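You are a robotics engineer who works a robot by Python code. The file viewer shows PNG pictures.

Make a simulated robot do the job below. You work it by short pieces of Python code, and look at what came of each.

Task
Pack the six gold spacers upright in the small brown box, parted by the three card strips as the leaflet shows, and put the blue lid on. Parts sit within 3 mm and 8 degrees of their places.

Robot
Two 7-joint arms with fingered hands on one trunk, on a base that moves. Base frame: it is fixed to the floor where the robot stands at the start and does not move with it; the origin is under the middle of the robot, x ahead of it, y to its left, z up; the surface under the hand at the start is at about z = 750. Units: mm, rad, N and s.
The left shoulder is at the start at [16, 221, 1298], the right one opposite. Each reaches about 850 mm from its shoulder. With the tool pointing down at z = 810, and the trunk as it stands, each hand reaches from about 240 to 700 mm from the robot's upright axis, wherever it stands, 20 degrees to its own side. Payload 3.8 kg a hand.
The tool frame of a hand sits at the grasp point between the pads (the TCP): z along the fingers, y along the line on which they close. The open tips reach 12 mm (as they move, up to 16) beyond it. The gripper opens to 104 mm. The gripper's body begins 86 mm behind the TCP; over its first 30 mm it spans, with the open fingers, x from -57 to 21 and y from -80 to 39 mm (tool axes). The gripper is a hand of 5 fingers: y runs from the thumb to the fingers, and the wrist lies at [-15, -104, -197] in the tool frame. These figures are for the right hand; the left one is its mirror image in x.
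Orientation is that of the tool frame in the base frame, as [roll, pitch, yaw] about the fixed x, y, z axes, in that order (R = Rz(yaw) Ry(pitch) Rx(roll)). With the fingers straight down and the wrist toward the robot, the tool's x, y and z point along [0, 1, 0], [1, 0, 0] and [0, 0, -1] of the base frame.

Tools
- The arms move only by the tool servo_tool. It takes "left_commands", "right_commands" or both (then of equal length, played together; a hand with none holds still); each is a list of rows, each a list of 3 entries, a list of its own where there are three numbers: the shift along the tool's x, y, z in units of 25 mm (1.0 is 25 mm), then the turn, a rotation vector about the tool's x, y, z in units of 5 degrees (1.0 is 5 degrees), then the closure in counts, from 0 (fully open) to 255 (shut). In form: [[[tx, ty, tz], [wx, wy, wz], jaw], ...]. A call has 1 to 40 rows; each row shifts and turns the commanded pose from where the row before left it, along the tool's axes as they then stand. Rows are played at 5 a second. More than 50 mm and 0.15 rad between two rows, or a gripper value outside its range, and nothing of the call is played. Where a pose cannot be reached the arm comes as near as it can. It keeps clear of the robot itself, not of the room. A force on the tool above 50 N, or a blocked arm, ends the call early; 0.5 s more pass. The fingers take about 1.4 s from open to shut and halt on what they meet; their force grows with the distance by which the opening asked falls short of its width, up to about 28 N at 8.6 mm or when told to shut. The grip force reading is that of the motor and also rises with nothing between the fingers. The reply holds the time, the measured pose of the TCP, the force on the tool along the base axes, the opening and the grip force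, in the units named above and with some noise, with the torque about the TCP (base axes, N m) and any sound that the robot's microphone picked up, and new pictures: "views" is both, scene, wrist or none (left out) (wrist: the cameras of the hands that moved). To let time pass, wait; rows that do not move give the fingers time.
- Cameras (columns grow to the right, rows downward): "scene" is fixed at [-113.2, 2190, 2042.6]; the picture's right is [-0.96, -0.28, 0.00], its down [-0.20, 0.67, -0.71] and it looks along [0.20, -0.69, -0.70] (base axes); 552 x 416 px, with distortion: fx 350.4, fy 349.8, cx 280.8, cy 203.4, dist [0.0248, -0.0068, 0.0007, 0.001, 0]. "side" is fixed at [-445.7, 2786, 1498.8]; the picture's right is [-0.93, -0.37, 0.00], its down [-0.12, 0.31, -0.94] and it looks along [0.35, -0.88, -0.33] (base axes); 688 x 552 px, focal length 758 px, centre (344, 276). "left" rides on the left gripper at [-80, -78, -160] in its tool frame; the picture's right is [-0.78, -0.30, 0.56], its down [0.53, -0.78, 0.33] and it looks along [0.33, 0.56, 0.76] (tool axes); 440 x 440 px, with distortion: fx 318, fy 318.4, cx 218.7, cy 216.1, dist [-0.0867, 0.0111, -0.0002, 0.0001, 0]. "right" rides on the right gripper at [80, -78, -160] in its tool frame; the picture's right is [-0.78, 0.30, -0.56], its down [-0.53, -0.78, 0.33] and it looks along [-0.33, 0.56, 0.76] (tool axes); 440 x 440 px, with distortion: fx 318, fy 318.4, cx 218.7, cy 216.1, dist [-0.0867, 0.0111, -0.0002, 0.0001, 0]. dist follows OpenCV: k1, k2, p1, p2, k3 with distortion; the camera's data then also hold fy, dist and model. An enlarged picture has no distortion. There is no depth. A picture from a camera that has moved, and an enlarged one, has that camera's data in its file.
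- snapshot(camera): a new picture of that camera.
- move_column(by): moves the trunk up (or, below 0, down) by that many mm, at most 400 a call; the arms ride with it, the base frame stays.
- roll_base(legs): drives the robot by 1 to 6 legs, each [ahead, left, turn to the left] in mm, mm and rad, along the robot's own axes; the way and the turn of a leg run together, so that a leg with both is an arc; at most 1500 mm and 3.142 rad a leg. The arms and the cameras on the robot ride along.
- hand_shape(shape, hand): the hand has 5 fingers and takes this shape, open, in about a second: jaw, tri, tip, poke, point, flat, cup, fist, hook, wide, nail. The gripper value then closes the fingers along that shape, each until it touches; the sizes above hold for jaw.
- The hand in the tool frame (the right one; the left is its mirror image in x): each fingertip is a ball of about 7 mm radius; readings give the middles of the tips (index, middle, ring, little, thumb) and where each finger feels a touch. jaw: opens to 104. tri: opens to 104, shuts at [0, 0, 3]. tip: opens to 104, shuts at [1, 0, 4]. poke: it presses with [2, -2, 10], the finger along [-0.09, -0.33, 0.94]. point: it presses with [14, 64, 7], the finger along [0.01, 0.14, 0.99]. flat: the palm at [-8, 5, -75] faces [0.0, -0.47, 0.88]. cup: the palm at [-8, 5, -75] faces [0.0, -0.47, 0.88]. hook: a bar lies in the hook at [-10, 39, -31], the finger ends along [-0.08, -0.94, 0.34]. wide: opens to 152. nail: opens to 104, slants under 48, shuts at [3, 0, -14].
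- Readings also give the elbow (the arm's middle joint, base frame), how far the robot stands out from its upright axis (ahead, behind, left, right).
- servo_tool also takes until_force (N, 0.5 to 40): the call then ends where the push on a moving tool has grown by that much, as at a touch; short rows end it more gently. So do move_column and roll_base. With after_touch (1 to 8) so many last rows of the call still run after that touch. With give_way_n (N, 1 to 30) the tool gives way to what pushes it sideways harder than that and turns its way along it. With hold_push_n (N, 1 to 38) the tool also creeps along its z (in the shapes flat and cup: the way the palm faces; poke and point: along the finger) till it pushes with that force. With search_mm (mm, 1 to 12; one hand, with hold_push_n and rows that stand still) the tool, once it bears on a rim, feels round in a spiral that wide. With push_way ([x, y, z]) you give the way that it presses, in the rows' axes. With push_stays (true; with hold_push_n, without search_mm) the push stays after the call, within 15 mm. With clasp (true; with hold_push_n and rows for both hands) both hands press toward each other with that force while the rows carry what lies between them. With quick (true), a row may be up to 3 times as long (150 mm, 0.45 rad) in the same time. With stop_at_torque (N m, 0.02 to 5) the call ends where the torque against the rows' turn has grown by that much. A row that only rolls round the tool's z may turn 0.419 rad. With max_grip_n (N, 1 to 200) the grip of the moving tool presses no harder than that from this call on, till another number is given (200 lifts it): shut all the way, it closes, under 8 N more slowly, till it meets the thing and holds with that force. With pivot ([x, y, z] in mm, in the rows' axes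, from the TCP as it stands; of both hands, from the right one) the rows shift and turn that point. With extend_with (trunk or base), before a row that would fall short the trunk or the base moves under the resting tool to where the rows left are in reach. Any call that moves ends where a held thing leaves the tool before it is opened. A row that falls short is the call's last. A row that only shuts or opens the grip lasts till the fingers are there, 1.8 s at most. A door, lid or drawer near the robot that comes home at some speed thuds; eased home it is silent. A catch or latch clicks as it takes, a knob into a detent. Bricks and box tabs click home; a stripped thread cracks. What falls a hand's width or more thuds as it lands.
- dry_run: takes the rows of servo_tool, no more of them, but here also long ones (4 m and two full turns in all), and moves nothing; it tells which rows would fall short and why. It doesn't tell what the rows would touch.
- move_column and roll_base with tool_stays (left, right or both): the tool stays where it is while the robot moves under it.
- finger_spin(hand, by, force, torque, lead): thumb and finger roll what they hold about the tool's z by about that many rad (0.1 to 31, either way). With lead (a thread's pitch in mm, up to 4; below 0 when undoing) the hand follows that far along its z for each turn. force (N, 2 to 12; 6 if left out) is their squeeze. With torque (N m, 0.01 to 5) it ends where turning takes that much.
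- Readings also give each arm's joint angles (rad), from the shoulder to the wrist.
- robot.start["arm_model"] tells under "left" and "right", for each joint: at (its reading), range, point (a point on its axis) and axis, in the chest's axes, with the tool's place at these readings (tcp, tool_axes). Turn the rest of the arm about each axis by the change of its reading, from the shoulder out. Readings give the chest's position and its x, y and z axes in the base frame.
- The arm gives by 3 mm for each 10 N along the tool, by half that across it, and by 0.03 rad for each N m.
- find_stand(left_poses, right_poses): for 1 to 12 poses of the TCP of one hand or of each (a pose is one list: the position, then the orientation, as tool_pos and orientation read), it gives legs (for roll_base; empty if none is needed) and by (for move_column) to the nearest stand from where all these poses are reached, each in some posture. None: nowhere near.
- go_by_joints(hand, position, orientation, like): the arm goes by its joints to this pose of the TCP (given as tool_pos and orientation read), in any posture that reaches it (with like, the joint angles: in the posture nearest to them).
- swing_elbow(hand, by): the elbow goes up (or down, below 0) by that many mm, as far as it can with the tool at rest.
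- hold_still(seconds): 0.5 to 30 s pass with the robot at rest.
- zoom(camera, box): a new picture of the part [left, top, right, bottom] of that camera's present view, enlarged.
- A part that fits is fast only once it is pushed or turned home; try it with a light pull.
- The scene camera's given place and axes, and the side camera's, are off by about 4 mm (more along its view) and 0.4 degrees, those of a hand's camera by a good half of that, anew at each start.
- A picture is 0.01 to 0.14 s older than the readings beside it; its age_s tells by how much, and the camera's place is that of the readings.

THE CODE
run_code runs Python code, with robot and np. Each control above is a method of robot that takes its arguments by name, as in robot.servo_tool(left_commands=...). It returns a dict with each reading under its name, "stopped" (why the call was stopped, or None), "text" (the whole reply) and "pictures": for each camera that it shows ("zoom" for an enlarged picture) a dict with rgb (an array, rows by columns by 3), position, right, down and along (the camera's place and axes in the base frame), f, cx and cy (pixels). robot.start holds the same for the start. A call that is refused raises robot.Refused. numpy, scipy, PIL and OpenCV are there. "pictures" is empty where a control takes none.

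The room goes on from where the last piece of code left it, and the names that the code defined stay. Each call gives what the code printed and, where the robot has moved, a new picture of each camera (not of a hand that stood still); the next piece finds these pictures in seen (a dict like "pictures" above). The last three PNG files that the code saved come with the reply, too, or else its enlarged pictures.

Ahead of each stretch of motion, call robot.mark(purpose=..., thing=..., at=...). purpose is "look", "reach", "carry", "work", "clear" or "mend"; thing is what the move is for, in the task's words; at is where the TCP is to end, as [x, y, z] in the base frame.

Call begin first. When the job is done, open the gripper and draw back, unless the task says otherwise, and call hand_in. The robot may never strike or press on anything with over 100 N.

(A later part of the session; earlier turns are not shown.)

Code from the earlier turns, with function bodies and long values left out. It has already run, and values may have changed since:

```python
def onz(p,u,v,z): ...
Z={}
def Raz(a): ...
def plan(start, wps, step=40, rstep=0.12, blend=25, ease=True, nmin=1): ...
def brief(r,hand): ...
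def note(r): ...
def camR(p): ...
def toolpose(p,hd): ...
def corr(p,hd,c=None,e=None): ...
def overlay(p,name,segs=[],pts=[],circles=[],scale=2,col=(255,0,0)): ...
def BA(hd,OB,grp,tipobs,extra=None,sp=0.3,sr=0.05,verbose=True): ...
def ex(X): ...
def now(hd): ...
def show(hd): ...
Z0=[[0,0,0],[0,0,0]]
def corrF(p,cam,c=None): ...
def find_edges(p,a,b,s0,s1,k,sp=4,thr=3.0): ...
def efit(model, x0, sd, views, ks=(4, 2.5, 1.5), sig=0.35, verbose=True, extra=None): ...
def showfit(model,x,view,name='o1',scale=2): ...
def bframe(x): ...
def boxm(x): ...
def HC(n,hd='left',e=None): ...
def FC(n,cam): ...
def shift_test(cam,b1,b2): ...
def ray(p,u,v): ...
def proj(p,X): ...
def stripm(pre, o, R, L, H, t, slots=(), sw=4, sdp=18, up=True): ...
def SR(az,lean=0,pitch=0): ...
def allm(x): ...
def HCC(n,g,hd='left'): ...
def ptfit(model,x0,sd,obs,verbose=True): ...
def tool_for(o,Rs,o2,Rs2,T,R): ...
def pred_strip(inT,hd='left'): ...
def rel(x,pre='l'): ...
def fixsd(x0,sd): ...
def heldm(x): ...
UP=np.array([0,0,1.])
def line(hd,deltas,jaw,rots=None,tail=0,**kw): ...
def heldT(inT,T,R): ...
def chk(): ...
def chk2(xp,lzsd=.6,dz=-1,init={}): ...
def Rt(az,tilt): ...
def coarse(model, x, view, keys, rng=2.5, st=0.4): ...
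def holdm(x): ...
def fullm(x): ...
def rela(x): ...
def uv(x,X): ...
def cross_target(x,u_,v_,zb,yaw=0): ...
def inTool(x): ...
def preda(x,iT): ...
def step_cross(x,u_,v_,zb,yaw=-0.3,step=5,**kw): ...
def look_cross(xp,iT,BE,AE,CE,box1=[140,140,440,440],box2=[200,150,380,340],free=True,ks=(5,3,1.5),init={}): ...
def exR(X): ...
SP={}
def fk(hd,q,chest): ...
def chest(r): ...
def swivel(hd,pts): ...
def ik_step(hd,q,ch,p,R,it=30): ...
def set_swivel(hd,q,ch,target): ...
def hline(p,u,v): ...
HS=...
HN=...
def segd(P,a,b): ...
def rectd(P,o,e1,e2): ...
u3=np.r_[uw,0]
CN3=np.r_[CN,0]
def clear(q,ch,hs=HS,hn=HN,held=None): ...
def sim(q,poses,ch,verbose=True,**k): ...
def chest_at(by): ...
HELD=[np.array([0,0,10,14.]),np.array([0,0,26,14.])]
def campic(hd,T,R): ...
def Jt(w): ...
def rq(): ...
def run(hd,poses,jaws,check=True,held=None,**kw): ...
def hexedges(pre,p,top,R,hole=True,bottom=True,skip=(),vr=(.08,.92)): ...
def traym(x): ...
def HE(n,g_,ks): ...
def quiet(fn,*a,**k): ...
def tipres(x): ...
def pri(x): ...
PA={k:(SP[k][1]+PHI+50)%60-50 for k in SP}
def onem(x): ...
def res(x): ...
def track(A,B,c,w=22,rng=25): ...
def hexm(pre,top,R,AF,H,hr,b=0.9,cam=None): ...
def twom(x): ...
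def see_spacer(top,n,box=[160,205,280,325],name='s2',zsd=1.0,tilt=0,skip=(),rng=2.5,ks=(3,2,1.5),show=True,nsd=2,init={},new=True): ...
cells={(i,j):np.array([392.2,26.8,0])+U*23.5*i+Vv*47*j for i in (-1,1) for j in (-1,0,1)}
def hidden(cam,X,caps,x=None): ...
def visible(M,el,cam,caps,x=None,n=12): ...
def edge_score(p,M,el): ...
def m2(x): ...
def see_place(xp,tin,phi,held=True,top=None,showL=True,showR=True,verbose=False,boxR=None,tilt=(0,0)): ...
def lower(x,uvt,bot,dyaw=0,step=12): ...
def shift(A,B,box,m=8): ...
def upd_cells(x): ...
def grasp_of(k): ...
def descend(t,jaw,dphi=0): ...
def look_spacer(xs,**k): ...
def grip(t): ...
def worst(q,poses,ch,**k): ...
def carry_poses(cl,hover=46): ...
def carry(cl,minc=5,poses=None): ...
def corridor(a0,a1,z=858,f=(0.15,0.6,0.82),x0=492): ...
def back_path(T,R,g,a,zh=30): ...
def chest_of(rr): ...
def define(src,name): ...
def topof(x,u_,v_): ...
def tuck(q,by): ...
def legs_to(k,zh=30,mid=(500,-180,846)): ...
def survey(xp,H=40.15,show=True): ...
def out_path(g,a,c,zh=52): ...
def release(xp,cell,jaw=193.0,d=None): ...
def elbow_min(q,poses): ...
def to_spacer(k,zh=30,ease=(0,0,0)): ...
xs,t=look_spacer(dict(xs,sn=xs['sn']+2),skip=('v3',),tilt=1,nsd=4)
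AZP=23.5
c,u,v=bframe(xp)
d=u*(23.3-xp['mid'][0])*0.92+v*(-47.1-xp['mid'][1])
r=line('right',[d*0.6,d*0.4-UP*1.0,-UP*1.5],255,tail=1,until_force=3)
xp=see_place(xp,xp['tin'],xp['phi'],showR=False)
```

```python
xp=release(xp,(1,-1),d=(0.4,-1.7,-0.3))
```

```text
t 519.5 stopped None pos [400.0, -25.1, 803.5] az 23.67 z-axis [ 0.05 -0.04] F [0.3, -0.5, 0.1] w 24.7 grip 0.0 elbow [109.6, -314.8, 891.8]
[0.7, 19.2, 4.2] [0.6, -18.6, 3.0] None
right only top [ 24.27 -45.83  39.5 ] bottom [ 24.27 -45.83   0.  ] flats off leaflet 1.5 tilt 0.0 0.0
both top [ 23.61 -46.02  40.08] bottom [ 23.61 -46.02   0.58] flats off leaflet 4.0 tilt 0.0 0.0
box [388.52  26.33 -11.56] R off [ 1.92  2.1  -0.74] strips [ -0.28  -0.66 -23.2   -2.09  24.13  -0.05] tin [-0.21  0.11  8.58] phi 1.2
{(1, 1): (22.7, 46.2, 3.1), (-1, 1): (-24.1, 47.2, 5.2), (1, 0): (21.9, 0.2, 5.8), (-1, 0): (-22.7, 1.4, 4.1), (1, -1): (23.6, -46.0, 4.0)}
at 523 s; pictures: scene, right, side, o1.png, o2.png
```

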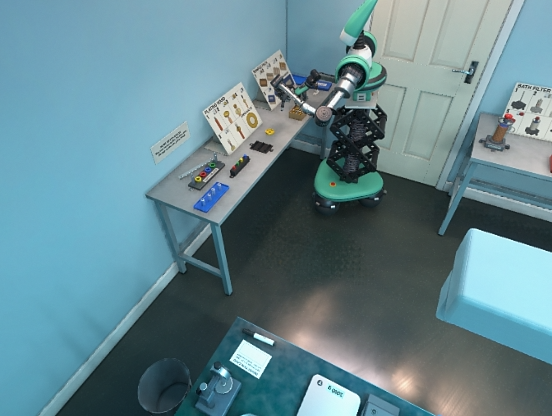

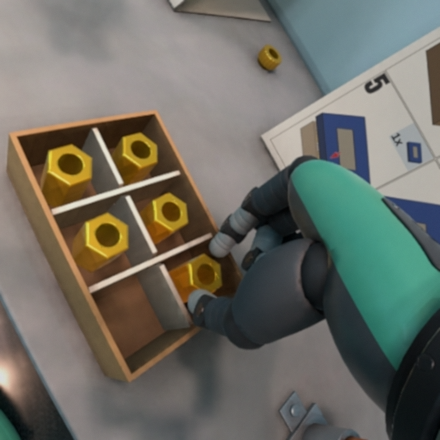

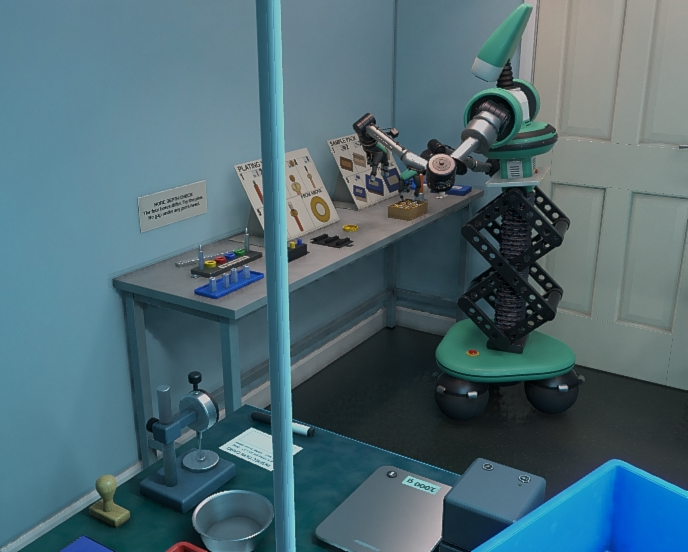

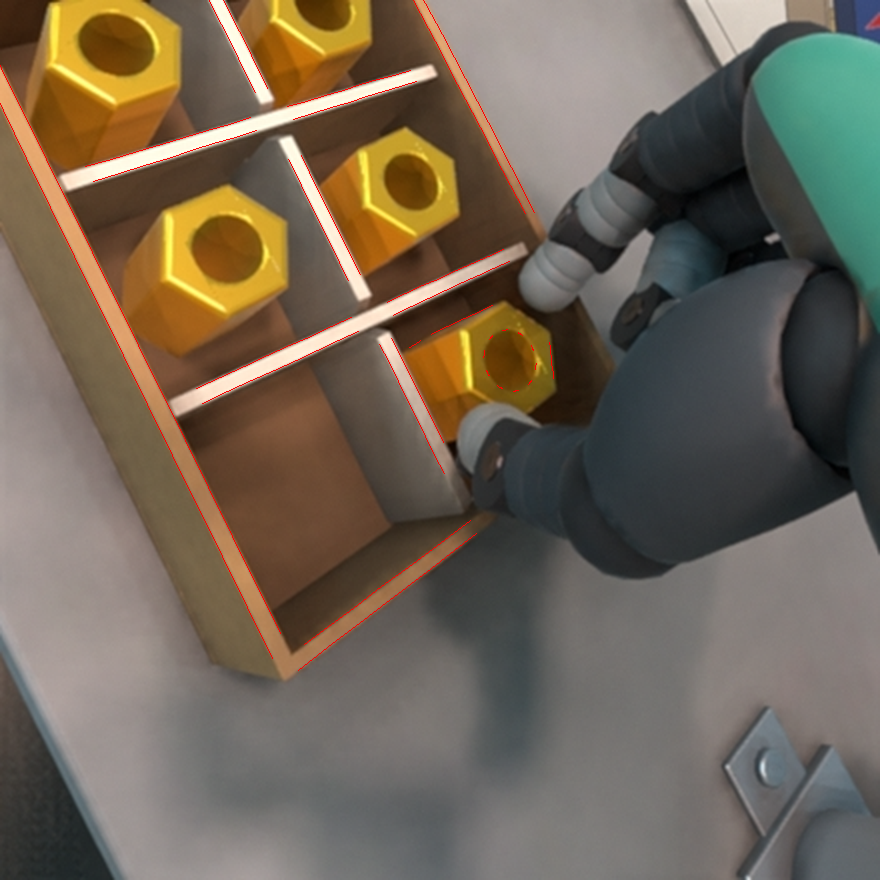

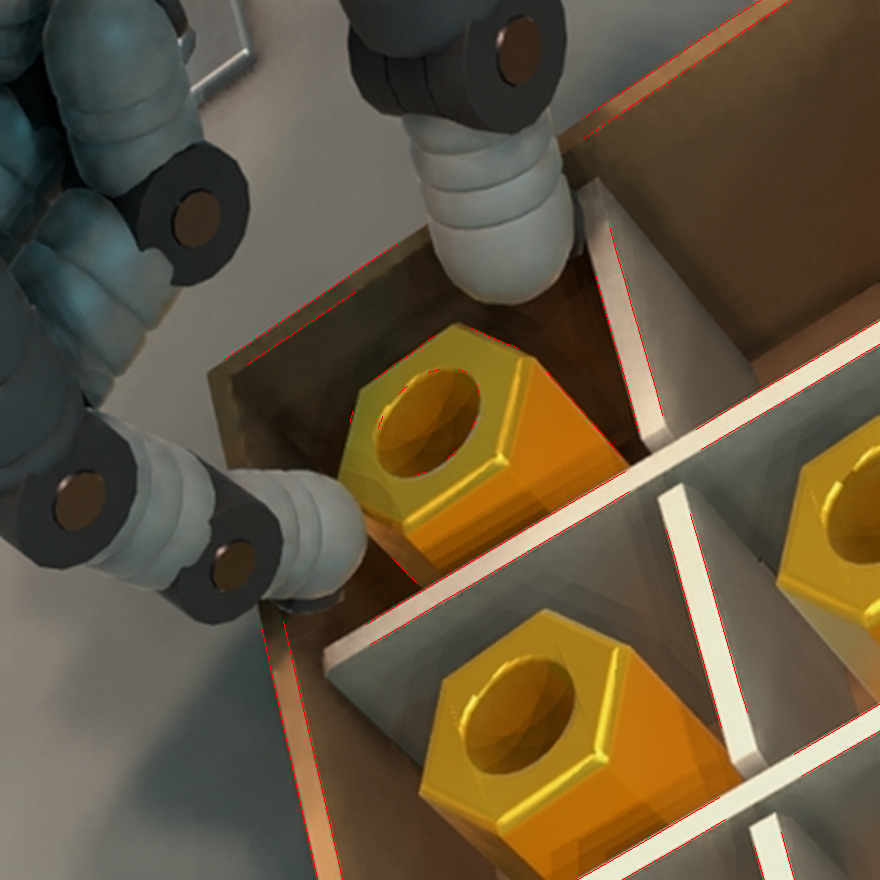

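```python
xp={k:v for k,v in xp.items() if k!='_v'};upd_cells(xp)
q,ch=rq();print('sw',swivel('right',fk('right',q,ch)[2]),SP[1],(CN3-SP[1][0])@u3)
CF=dict(f=(0.0,0.45,0.75),x0=508)
for a in (-33,-28,-23,-18,-12):
    PA[1]=a;poses,g=to_spacer(1);print(a,'elbow %.0f'%elbow_min(q,poses),end=' ');qe=sim(q,poses+[(g,Raz(a))],ch)
for n_,h_ in zip(HN,HS):
    if h_[1]>10: print(n_,h_)
```

```text
sw (np.float64(25.163767747064895), np.float64(340.2633193265698)) (array([ 640.34, -485.59,  794.7 ]), np.float64(36.58743929142018)) 57.09804866293963
-33 elbow 57 side 56 elbow back 9 iPIP(641, -486, 835) leaf -4 cam(641, -486, 794) stem 27 tMCP post 116 fore table 121 elbow lid 124 elbow | jmarg 0.28 4 e 0.000 sw 30
-28 elbow 50 side 49 elbow back 8 iPIP(641, -486, 824) leaf 4 cam(641, -486, 794) stem 27 tMCP post 117 fore table 121 elbow lid 124 elbow | jmarg 0.28 4 e 0.000 sw 31
-23 elbow 43 side 43 elbow back 8 iPIP(641, -486, 835) leaf 12 cam(641, -486, 794) stem 26 tMCP post 117 fore table 121 elbow lid 124 elbow | jmarg 0.28 4 e 0.000 sw 32
-18 elbow 37 side 37 elbow back 8 iPIP(641, -486, 835) leaf 18 iDIP(508, -394, 846) stem 26 tMCP post 117 fore table 122 elbow lid 125 elbow | jmarg 0.28 4 e 0.000 sw 33
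-12 elbow 30 side 30 elbow back 8 iPIP(641, -485, 835) leaf 17 iDIP(508, -394, 846) stem 27 tMCP post 116 fore table 122 elbow lid 125 elbow | jmarg 0.28 4 e 0.000 sw 34
itip [ 0. 22.  3.  7.]
iDIP [  2.  33. -10.   9.]
iPIP [  6.  39. -36.   9.]
iMCP [  8.  30. -80.  12.]
mPIP [-11.  32. -40.   9.]
rPIP [-28.  30. -42.   9.]
lPIP [-47.  28. -48.  10.]
lMCP [-45.  25. -90.  13.]
at 528 s; pictures: none, as the robot has not moved
```

```python
PA[1]=-15.0
S1true=SP[1];SP[1]=(S1true[0]-u3*15,S1true[1]);CF=dict(f=(0.0,0.45,0.75),x0=505)
poses,g=to_spacer(1,zh=30);SP[1]=S1true;em=elbow_min(q,poses);w,_=worst(q,poses,ch);print(em,w)
if em>=28 and min(w.values())>=15:
    robot.mark(purpose='reach',thing='gold spacer',at=grasp_of(1).round(1).tolist())
    n=len(poses)-1;jaws=[193.0]*3+list(np.linspace(188,Jt(30),2))+[Jt(30)]*(n-5)
    r=run('right',poses,jaws,max_grip_n=6)
    print([l for l in r['text'].split('\n') if l.startswith('stands')])
    xp=survey(xp);upd_cells(xp)
    k=1;xs,t=look_spacer(dict(sx=SP[k][0][0],sy=SP[k][0][1],sz=SP[k][0][2],sn=SP[k][1]),rng=4)
```

```text
31.6812850631145 {'side': 32, 'back': 23, 'leaf': 21, 'stem': 27, 'post': 116, 'table': 122, 'lid': 125}
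side 32 elbow back 23 iPIP leaf 21 iDIP stem 27 tMCP post 116 fore table 122 elbow lid 125 elbow | jmarg 0.28 4 e 0.000 sw 35
t 534.9 stopped None pos [624.4, -484.9, 824.6] az -14.94 z-axis [-0.14  0.04] F [-0.6, 0.0, 0.0] w 33.3 grip 0.0 elbow [204.6, -395.8, 984.4]
right now [ 625.31 -483.67  824.15] az -15.07 zaxis [-0.08  0.04]
[-0.2, 23.0, 3.9] [0.2, -24.3, 2.4] None
['stands out: [675.0, 330.0, 528.0, 551.0]']
box [388.44  26.31 -11.61] strips [ -0.26  -0.61 -23.18  -2.06  24.14  -0.01]
(1, 1) u,v [22.7 46.2] err 1.2 flats off 3.1
(-1, 1) u,v [-24.1  47.2] err 0.7 flats off 5.3
(1, 0) u,v [21.9  0.3] err 1.6 flats off 5.8
(-1, 0) u,v [-22.7   1.4] err 1.6 flats off 4.1
(1, -1) u,v [ 23.6 -45.8] err 1.2 flats off 4.1
sx 641.04(0.05)  sy -485.25(0.07)  sz 795.14(0.14)  sn 36.23(0.22)
top in tool [ 2.56 15.75 29.07] phi 8.7
at 545 s; pictures: scene, right, side, sv.png, o1.png
```

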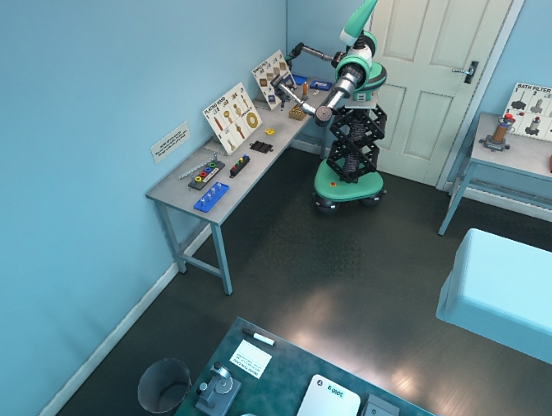

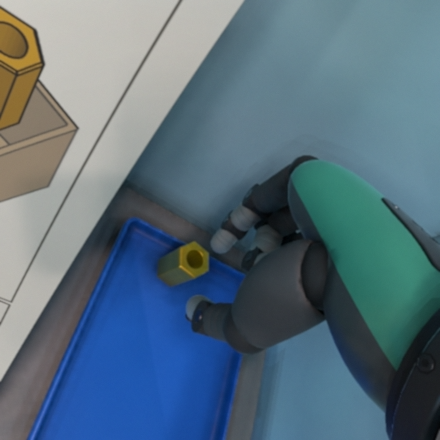

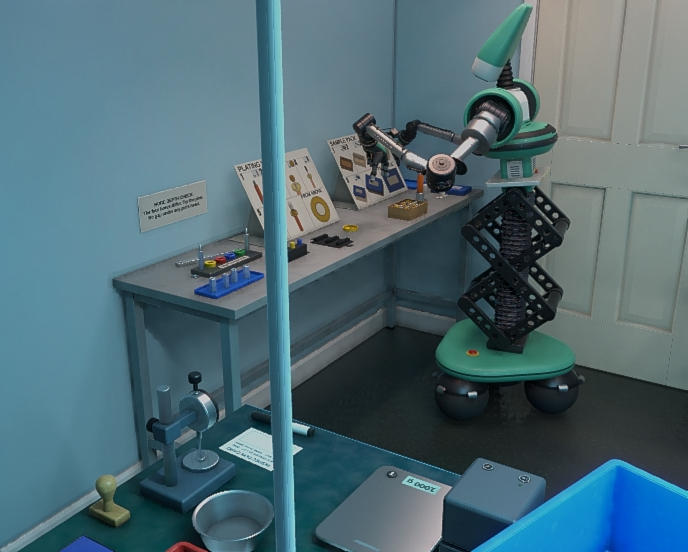

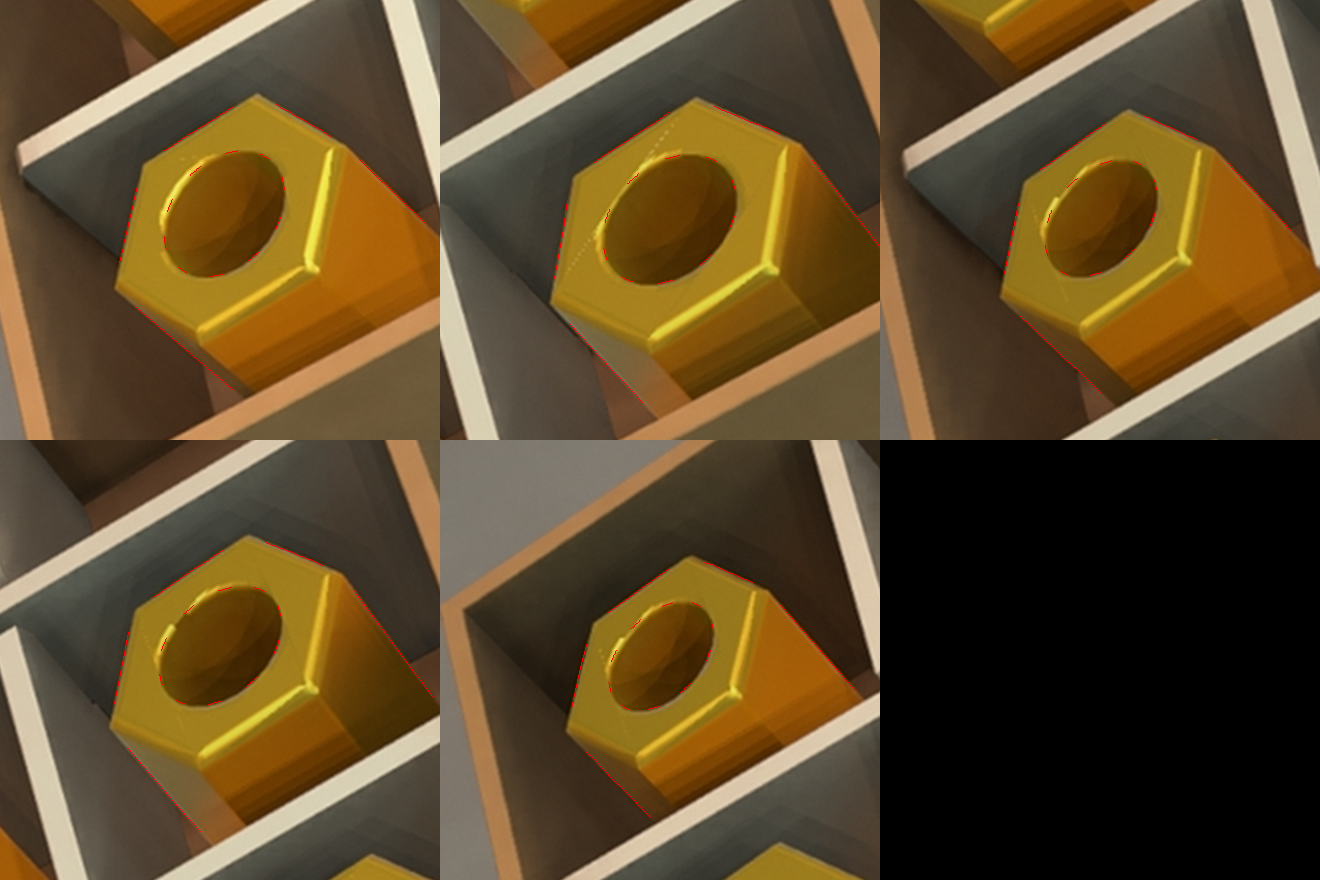

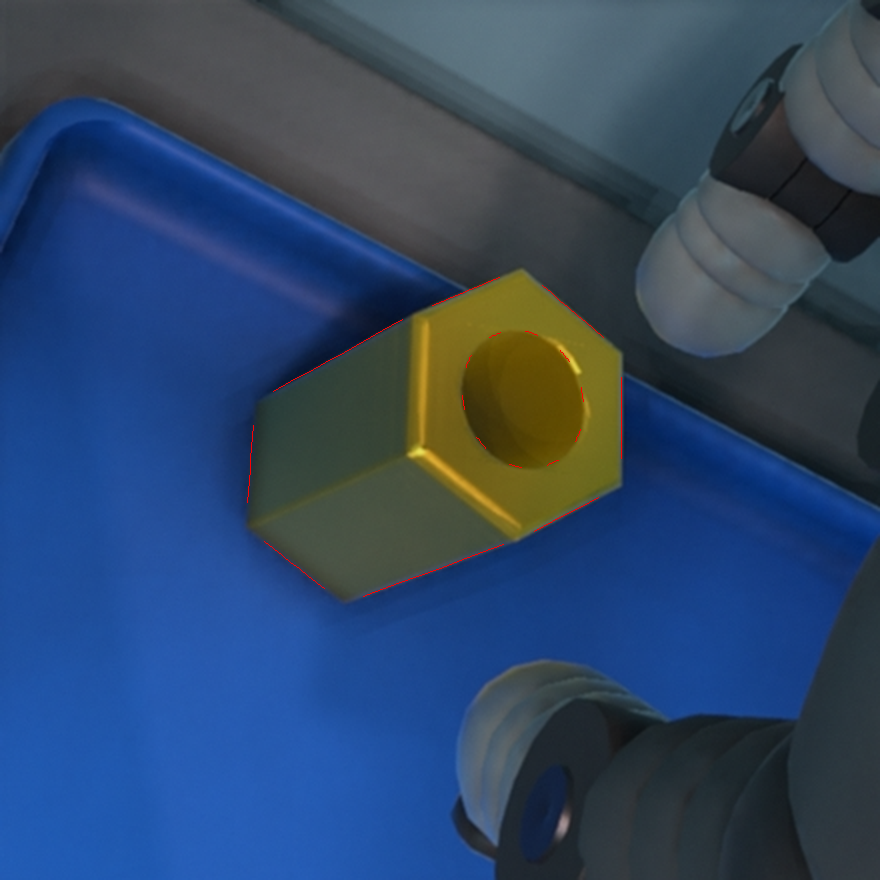

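```python
p=corr(Z['s2'],'right')
for px in ((260,8),(450,118),(640,228)):
    X=onz(p,(px[0]/2,px[1]/2),751.5);print(np.round(X,1),'edge beyond spacer %.1f'%((X-np.array([xs['sx'],xs['sy'],0]))@u3))
print('model wall',(CN3-np.array([xs['sx'],xs['sy'],0]))@u3)
```

```text
Traceback (most recent call last):
  File "code140", line 3, in <module>
    X=onz(p,(px[0]/2,px[1]/2),751.5);print(np.round(X,1),'edge beyond spacer %.1f'%((X-np.array([xs['sx'],xs['sy'],0]))@u3))
TypeError: onz() missing 1 required positional argument: 'z'
at 545 s; pictures: none, as the robot has not moved
```

```python
for px in ((260,8),(450,118),(640,228)):
    X=onz(p,px[0]/2,px[1]/2,751.5);print(np.round(X,1),'edge beyond spacer %.1f'%((X-np.array([xs['sx'],xs['sy'],0]))@u3))
print('model wall',(CN3-np.array([xs['sx'],xs['sy'],0]))@u3)
```

```text
[ 696.  -466.4  751.5] edge beyond spacer 50.5
[ 690.6 -493.3  751.5] edge beyond spacer 50.2
[ 684.7 -522.2  751.5] edge beyond spacer 49.8
model wall 56.468442533570105
at 545 s; pictures: none, as the robot has not moved
```

```python
TIN=np.array([-0.2,-0.65,-1.2])
T,R=now('right');d=R.apply(np.array(t)-TIN-np.array([0,0.7,0]));Rn=Raz(-15.0)
poses=plan((T,R),[(T+d*np.array([1,1,.33]),Rn),(T+d,Rn)],step=12,blend=6)
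r=run('right',poses+[poses[-1]],Jt(30),check=False,until_force=3)
xs,t=look_spacer(xs,rng=3)
```

```text
t 549.6 stopped None pos [641.1, -485.5, 794.0] az -14.94 z-axis [-0.06 -0.1 ] F [0.5, 0.9, 1.3] w 33.3 grip 0.0 elbow [220.9, -382.2, 987.8]
right now [ 640.07 -486.26  793.55] az -14.96 zaxis [-0.16 -0.06]
[-0.2, 23.0, 3.9] [0.2, -24.3, 2.4] None
sx 640.06(0.04)  sy -486.43(0.08)  sz 795.04(0.12)  sn 36.28(0.21)
top in tool [-0.1  -0.18 -1.78] phi 8.7
at 551 s; pictures: scene, right, side, o1.png
```

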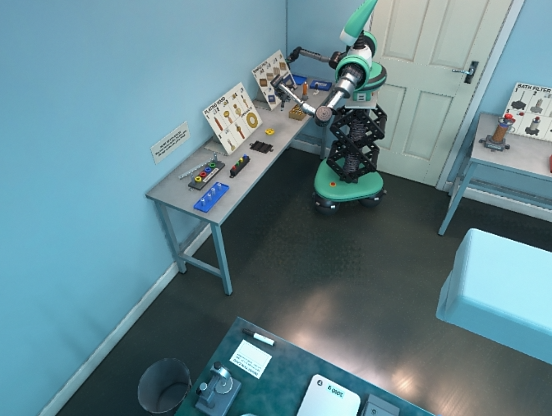

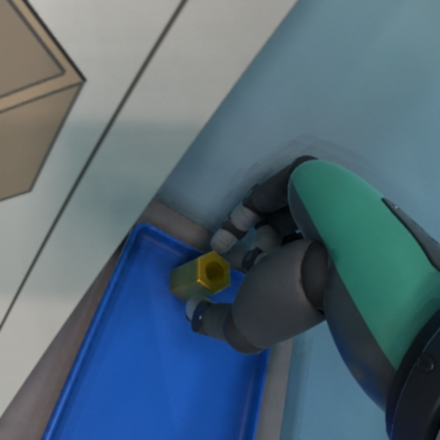

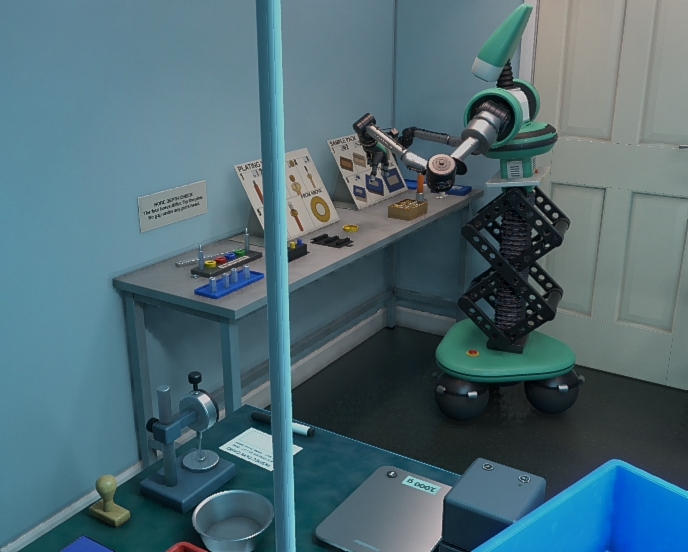

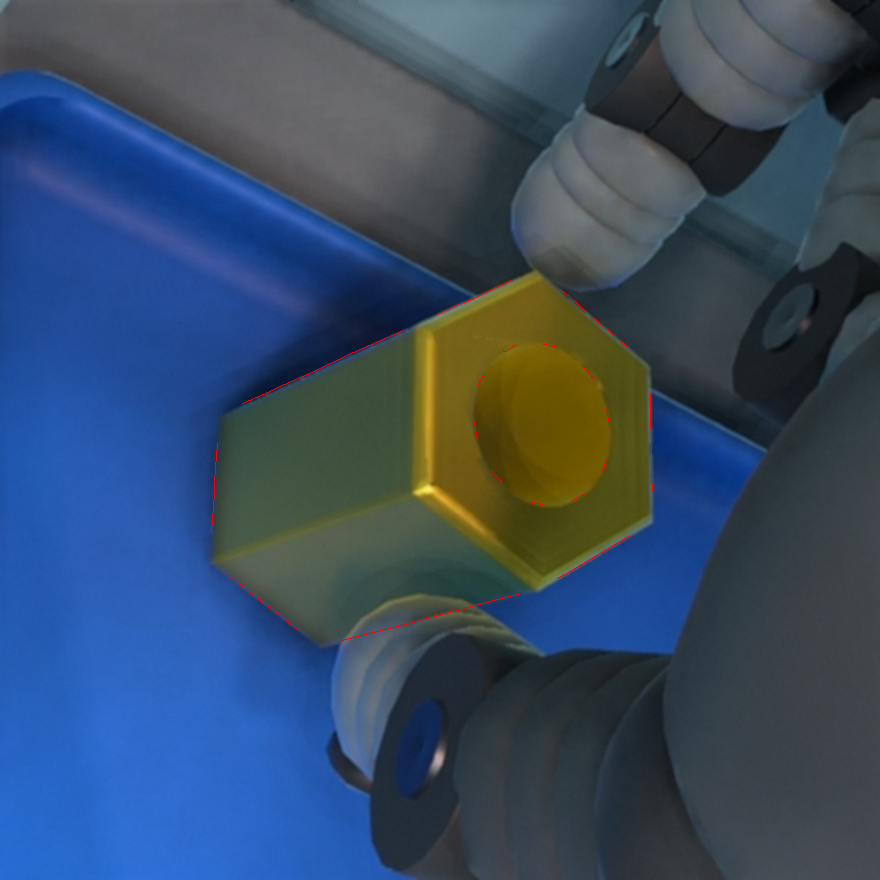

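```python
r=note(robot.servo_tool(right_commands=[[[0,0,-0.6/25],[0,0,0],255.0],Z0+[255.0]],max_grip_n=6,views='none'));brief(r,'right');print(r['right_fingertips'][0],r['right_fingertips'][4],r.get('right_touch'))
xs,t=look_spacer(dict(xs,sn=xs['sn']+2),skip=('v3',),tilt=1,nsd=4)
def carry_poses(cl,hover=46):
    T,R=now('right');c=cells[cl]+UP*802-Raz(AZP).apply([-0.3,-1.0,0])
    M=R.as_matrix();a=np.degrees(np.arctan2(M[1,1],M[0,1]))
    p1=[(T,R),(T+UP*4,R),(T+UP*14-u3*2,R),(T+UP*30-u3*8,R)]
    wp=out_path(T,a,c,hover);wp[0]=(T+UP*64-u3*30,R)
    return p1+plan(p1[-1],wp,step=40,blend=45)[1:],c
q,ch=rq();CF=dict(f=(0.0,0.5,0.8),x0=505);AZP=24.0;ps,c=carry_poses((-1,-1));sim(q,ps[2:],ch,held=HELD);print(elbow_min(q,ps))
```

```text
t 554.8 stopped None pos [641.4, -486.6, 795.2] az -14.94 z-axis [-0.06 -0.1 ] F [0.1, -0.3, -0.2] w 21.5 grip 5.7 elbow [221.1, -380.2, 989.2]
[-0.1, 18.1, 4.4] [0.5, -16.9, 3.2] [[0.8, 13.2, 3.6], None, None, None, [-1.7, -12.2, 3.2]]
sx 640.01(0.06)  sy -486.21(0.12)  sz 796.06(0.17)  sn 37.98(0.22)  sl 0.17(0.05)  sp -0.23(0.09)
top in tool [-0.12 -0.24 -1.08] phi 6.9
side 27 elbow back 11 iPIP(638, -486, 809) leaf 27 iDIP stem 32 tMCP post 119 fore table 122 elbow lid 125 elbow | jmarg 0.15 4 e 0.000 sw 25
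26.0870832193944
at 557 s; pictures: scene, right, side, o1.png
```

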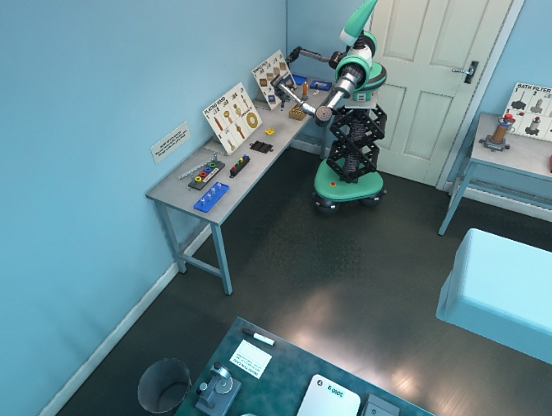

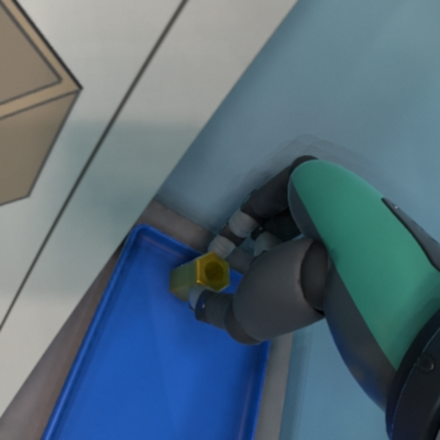

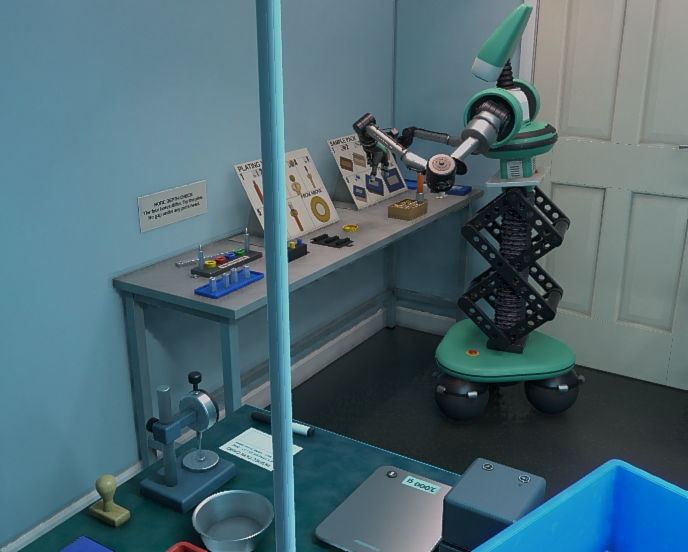

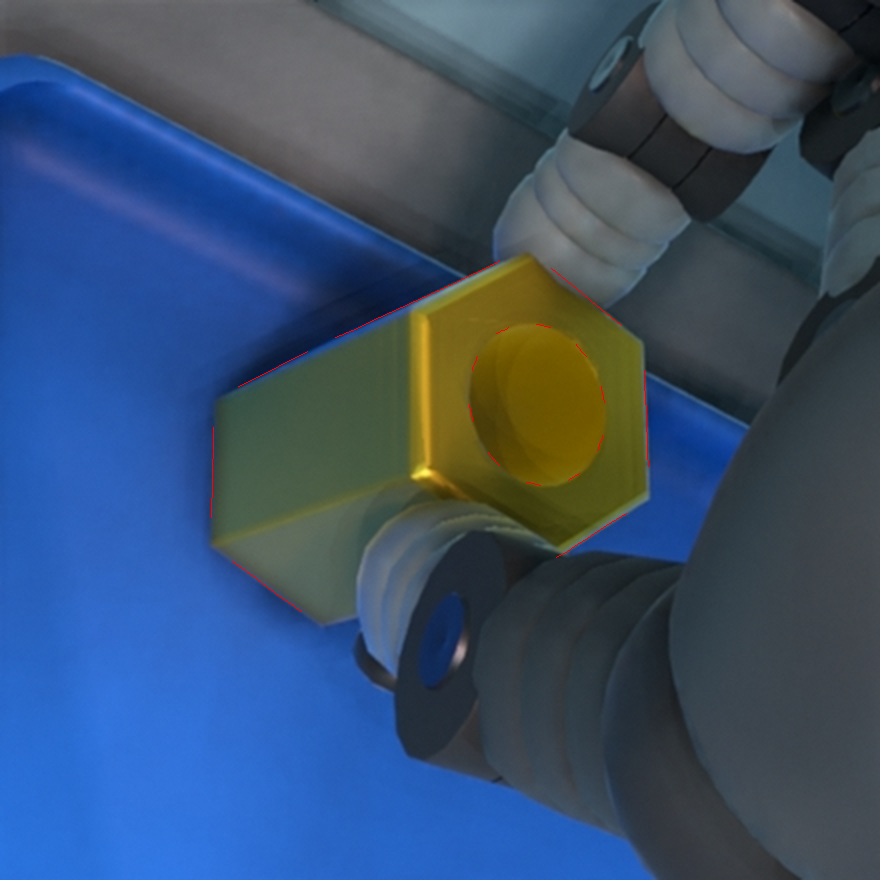

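```python
best=None
for f0 in (0,-0.15,-0.3):
    for f1 in (0.5,0.35):
        for x0 in (505,512):
            CF=dict(f=(f0,f1,0.75),x0=x0);ps,c=carry_poses((-1,-1));w,_=worst(q,ps[5:],ch,held=HELD);em=elbow_min(q,ps)
            sc=min(em-10,w['leaf'],w['stem']);print(CF,round(em),w['leaf'],w['stem'])
            if best is None or sc>best[0]+1.5: best=(sc,CF)
CF=best[1];print(best)
r=carry((-1,-1),minc=6)
if r: xp=see_place(xp,t,6.5)
```

```text
{'f': (0, 0.5, 0.75), 'x0': 505} 26 27 32
{'f': (0, 0.5, 0.75), 'x0': 512} 29 23 33
{'f': (0, 0.35, 0.75), 'x0': 505} 27 27 33
{'f': (0, 0.35, 0.75), 'x0': 512} 29 23 34
{'f': (-0.15, 0.5, 0.75), 'x0': 505} 30 27 32
{'f': (-0.15, 0.5, 0.75), 'x0': 512} 33 23 33
{'f': (-0.15, 0.35, 0.75), 'x0': 505} 31 27 33
{'f': (-0.15, 0.35, 0.75), 'x0': 512} 33 23 34
{'f': (-0.3, 0.5, 0.75), 'x0': 505} 35 27 32
{'f': (-0.3, 0.5, 0.75), 'x0': 512} 37 23 33
{'f': (-0.3, 0.35, 0.75), 'x0': 505} 35 27 33
{'f': (-0.3, 0.35, 0.75), 'x0': 512} 38 23 34
(np.float64(24.590223172292482), {'f': (-0.3, 0.5, 0.75), 'x0': 505})
side 35 elbow back 9 iPIP(640, -486, 795) leaf 25 cam stem 32 tMCP post 119 fore table 122 elbow lid 125 elbow | jmarg 0.15 4 e 0.000 sw 26
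t 572.5 stopped None pos [356.3, -13.3, 845.5] az 24.13 z-axis [ 0.04 -0.17] F [0.8, -0.7, -0.7] w 20.6 grip 5.6 elbow [107.8, -314.0, 887.7]
right now [356.48 -13.75 846.04] az 24.00 zaxis [-0.02 -0.1 ]
[-0.1, 18.1, 4.4] [0.5, -16.9, 3.2] [[1.3, 13.0, 4.1], None, None, None, [-0.3, -11.2, 2.4]]
right only top [-22.89 -45.42  92.01] bottom [-22.91 -45.63  52.51] flats off leaflet 0.4 tilt 0.2 -0.2
both top [-21.24 -45.4   90.71] bottom [-22.94 -44.94  51.25] flats off leaflet 1.5 tilt 1.8 1.9
box [388.44  26.39 -11.59] R off [ 1.03  1.32 -0.45] strips [ -0.27  -0.62 -23.2   -2.04  24.12  -0.03] tin [-1.64  0.24  0.29] phi 4.1
at 577 s; pictures: scene, right, side, o1.png, o2.png
```

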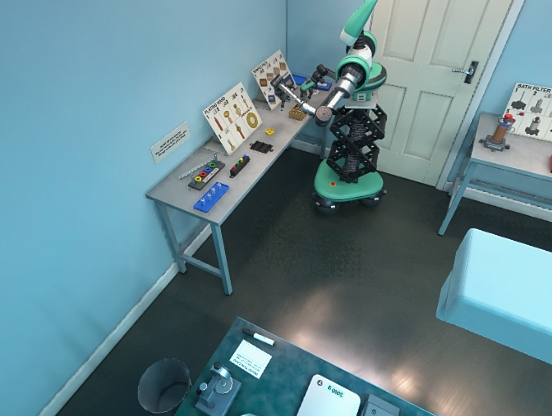

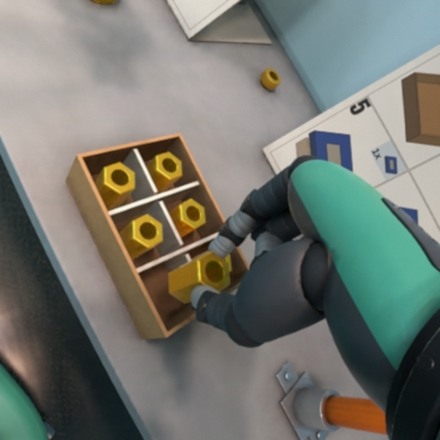

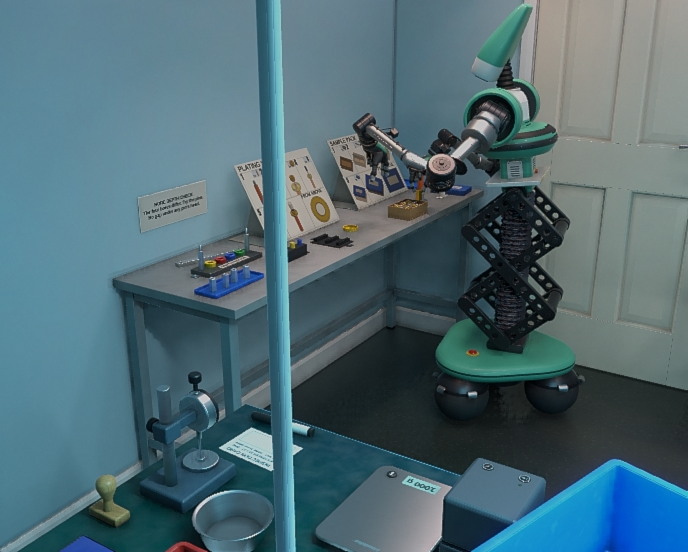

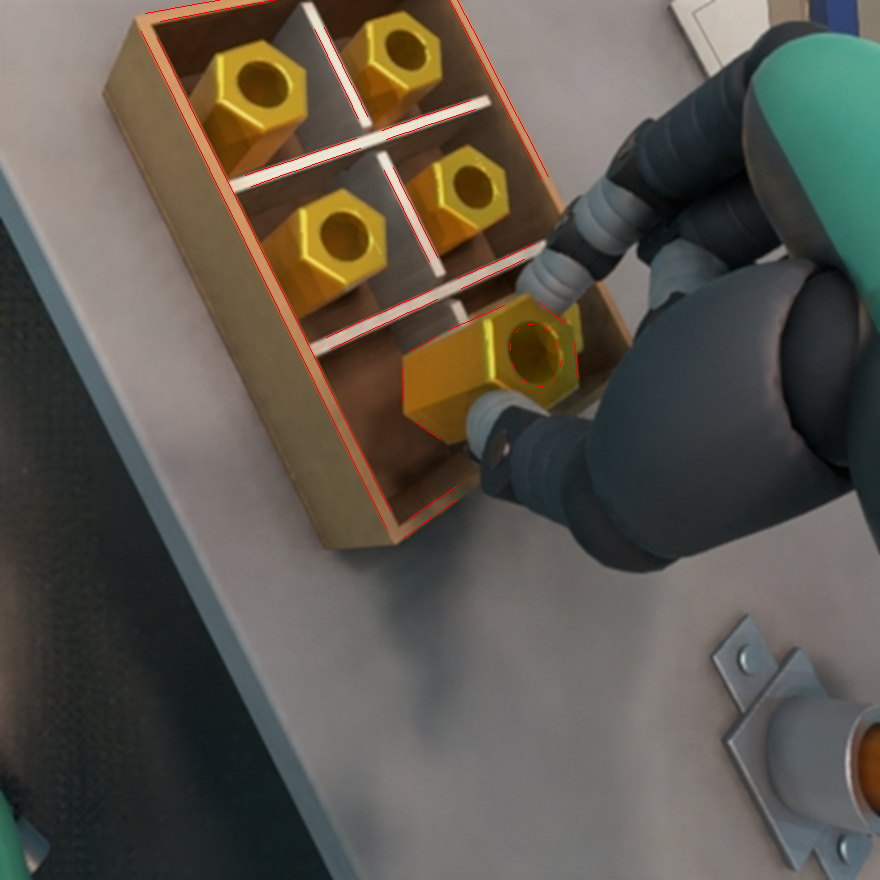

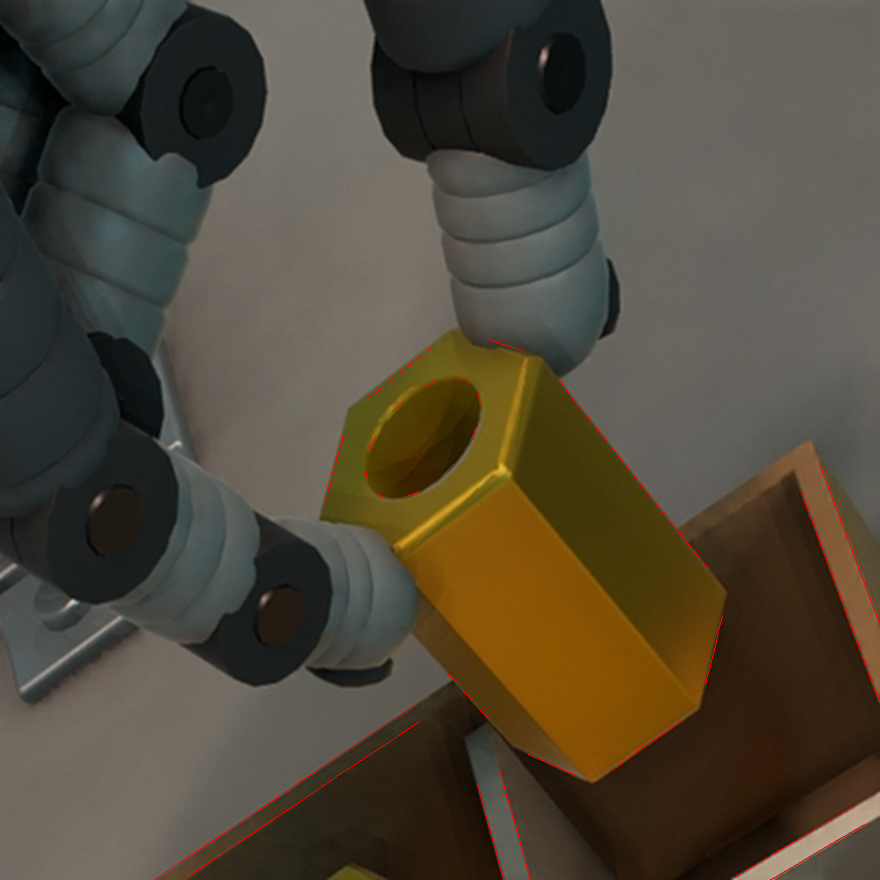

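```python
r=lower(xp,(-22.4,-47.3),13.0)
xp=see_place(xp,np.array([-0.6,0.1,-0.2]),5.0)
```

```text
t 581.7 stopped None pos [357.9, -16.2, 807.0] az 24.13 z-axis [-0.07 -0.22] F [0.7, 0.3, -0.7] w 22.5 grip 5.8 elbow [91.2, -323.2, 891.9]
right now [356.76 -16.53 807.3 ] az 24.01 zaxis [ 0.04 -0.17]
[-0.1, 18.1, 4.4] [1.5, -16.8, 1.7] [[0.9, 12.7, 3.8], None, None, None, [-0.6, -11.8, 2.7]]
right only top [-19.4  -45.63  52.12] bottom [-20.09 -46.05  12.63] flats off leaflet 0.2 tilt 1.2 -0.0
both top [-20.18 -45.55  53.27] bottom [-21.28 -46.03  13.79] flats off leaflet 0.5 tilt 1.7 0.2
box [388.43  26.37 -11.62] R off [ 2.58  2.27 -0.8 ] strips [ -0.29  -0.64 -23.14  -2.02  24.16  -0.  ] tin [-0.14  0.07 -1.26] phi 5.1
at 586 s; pictures: scene, right, side, o1.png, o2.png
```

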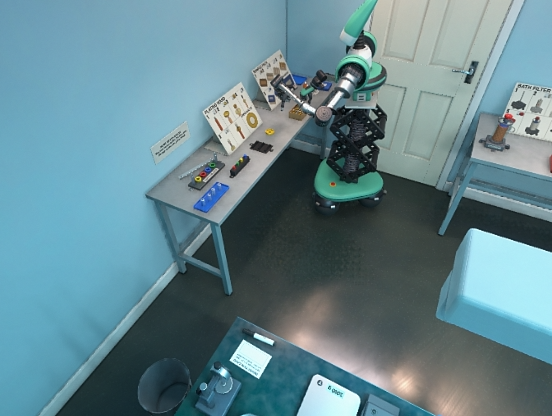

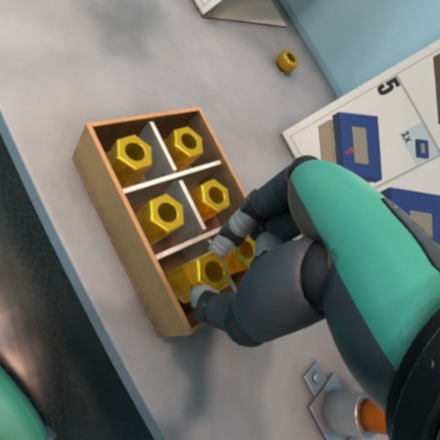

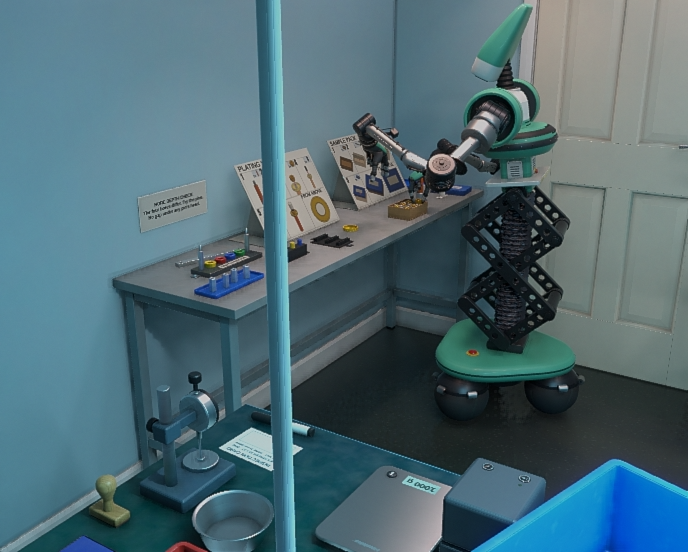

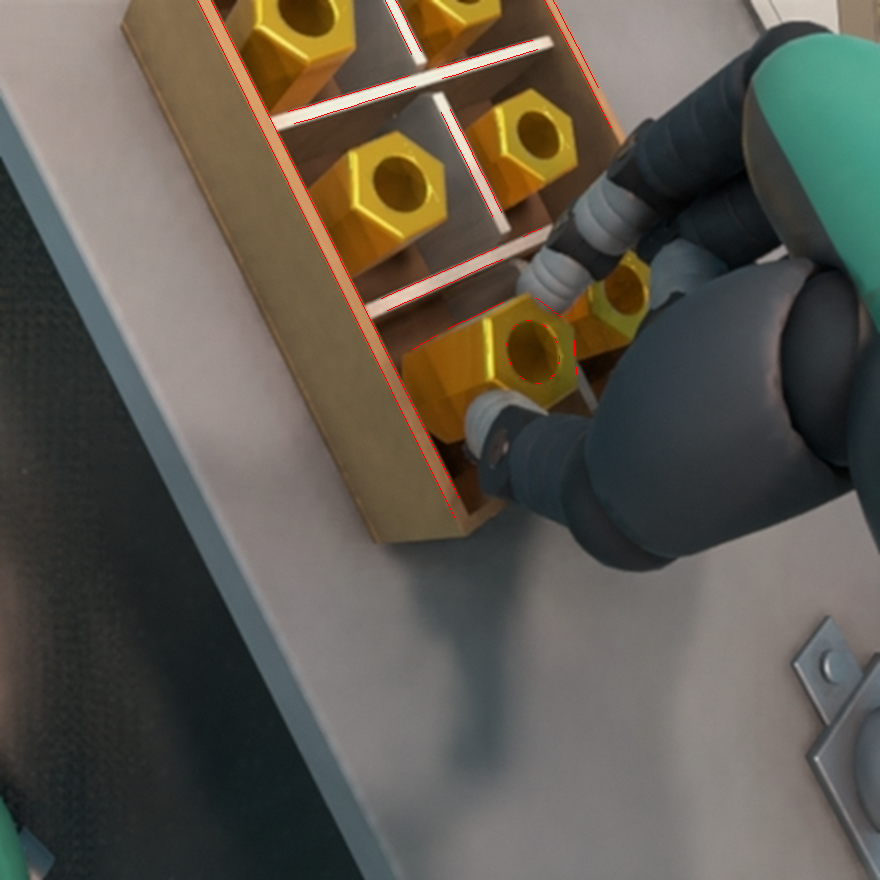

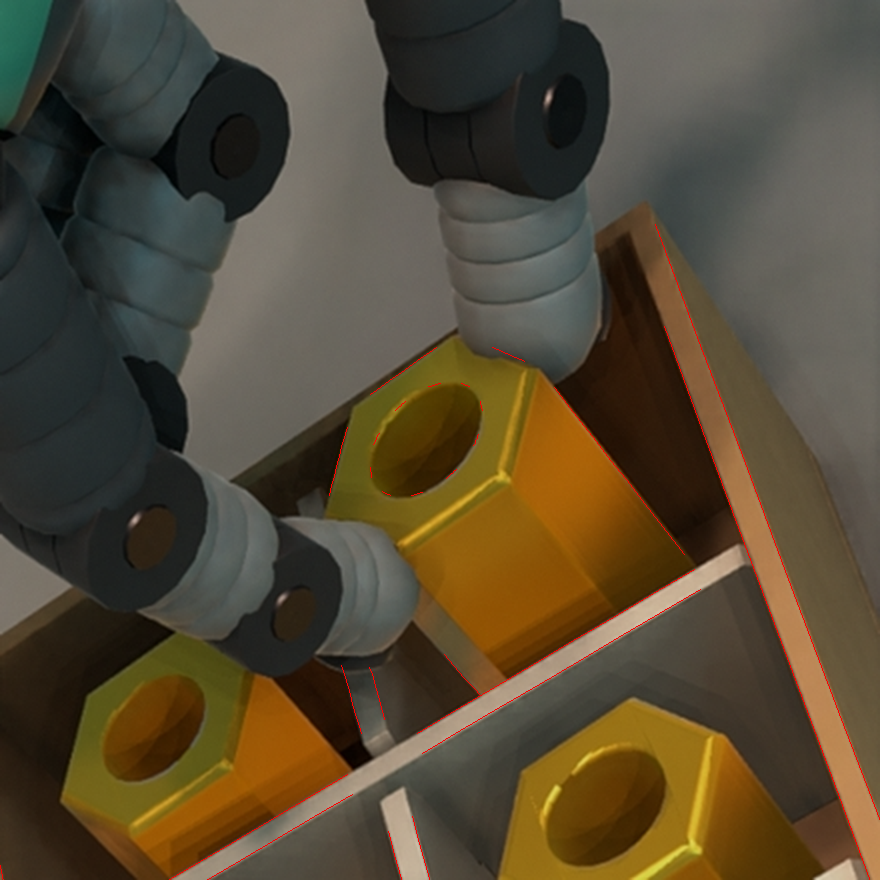

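```python
r=lower(xp,(-22.9,-47.6),11.3)
xp=see_place(xp,np.array([-0.3,0.1,-0.6]),5.0,showR=False)
```

```text
t 589.5 stopped None pos [354.5, -16.8, 804.5] az 24.13 z-axis [-0.11 -0.11] F [-0.1, 0.3, -1.9] w 19.5 grip 6.3 elbow [94.1, -328.3, 889.5]
right now [354.74 -17.61 803.92] az 23.99 zaxis [ 0.08 -0.12]
[-0.5, 16.8, 3.8] [-0.7, -16.7, 2.9] [[-0.7, 11.8, 4.0], None, None, None, [-0.5, -11.8, 3.2]]
right only top [-22.85 -48.51  49.56] bottom [-23.15 -48.45  10.06] flats off leaflet 1.3 tilt 0.3 0.3
both top [-22.92 -48.5   49.6 ] bottom [-23.41 -48.45  10.1 ] flats off leaflet 1.5 tilt 0.6 0.4
box [388.45  26.35 -11.62] R off [ 1.87  1.6  -0.4 ] strips [ -0.26  -0.6  -23.15  -2.02  24.16   0.  ] tin [-0.28 -0.68 -0.66] phi 4.1
at 594 s; pictures: scene, side, o2.png
```

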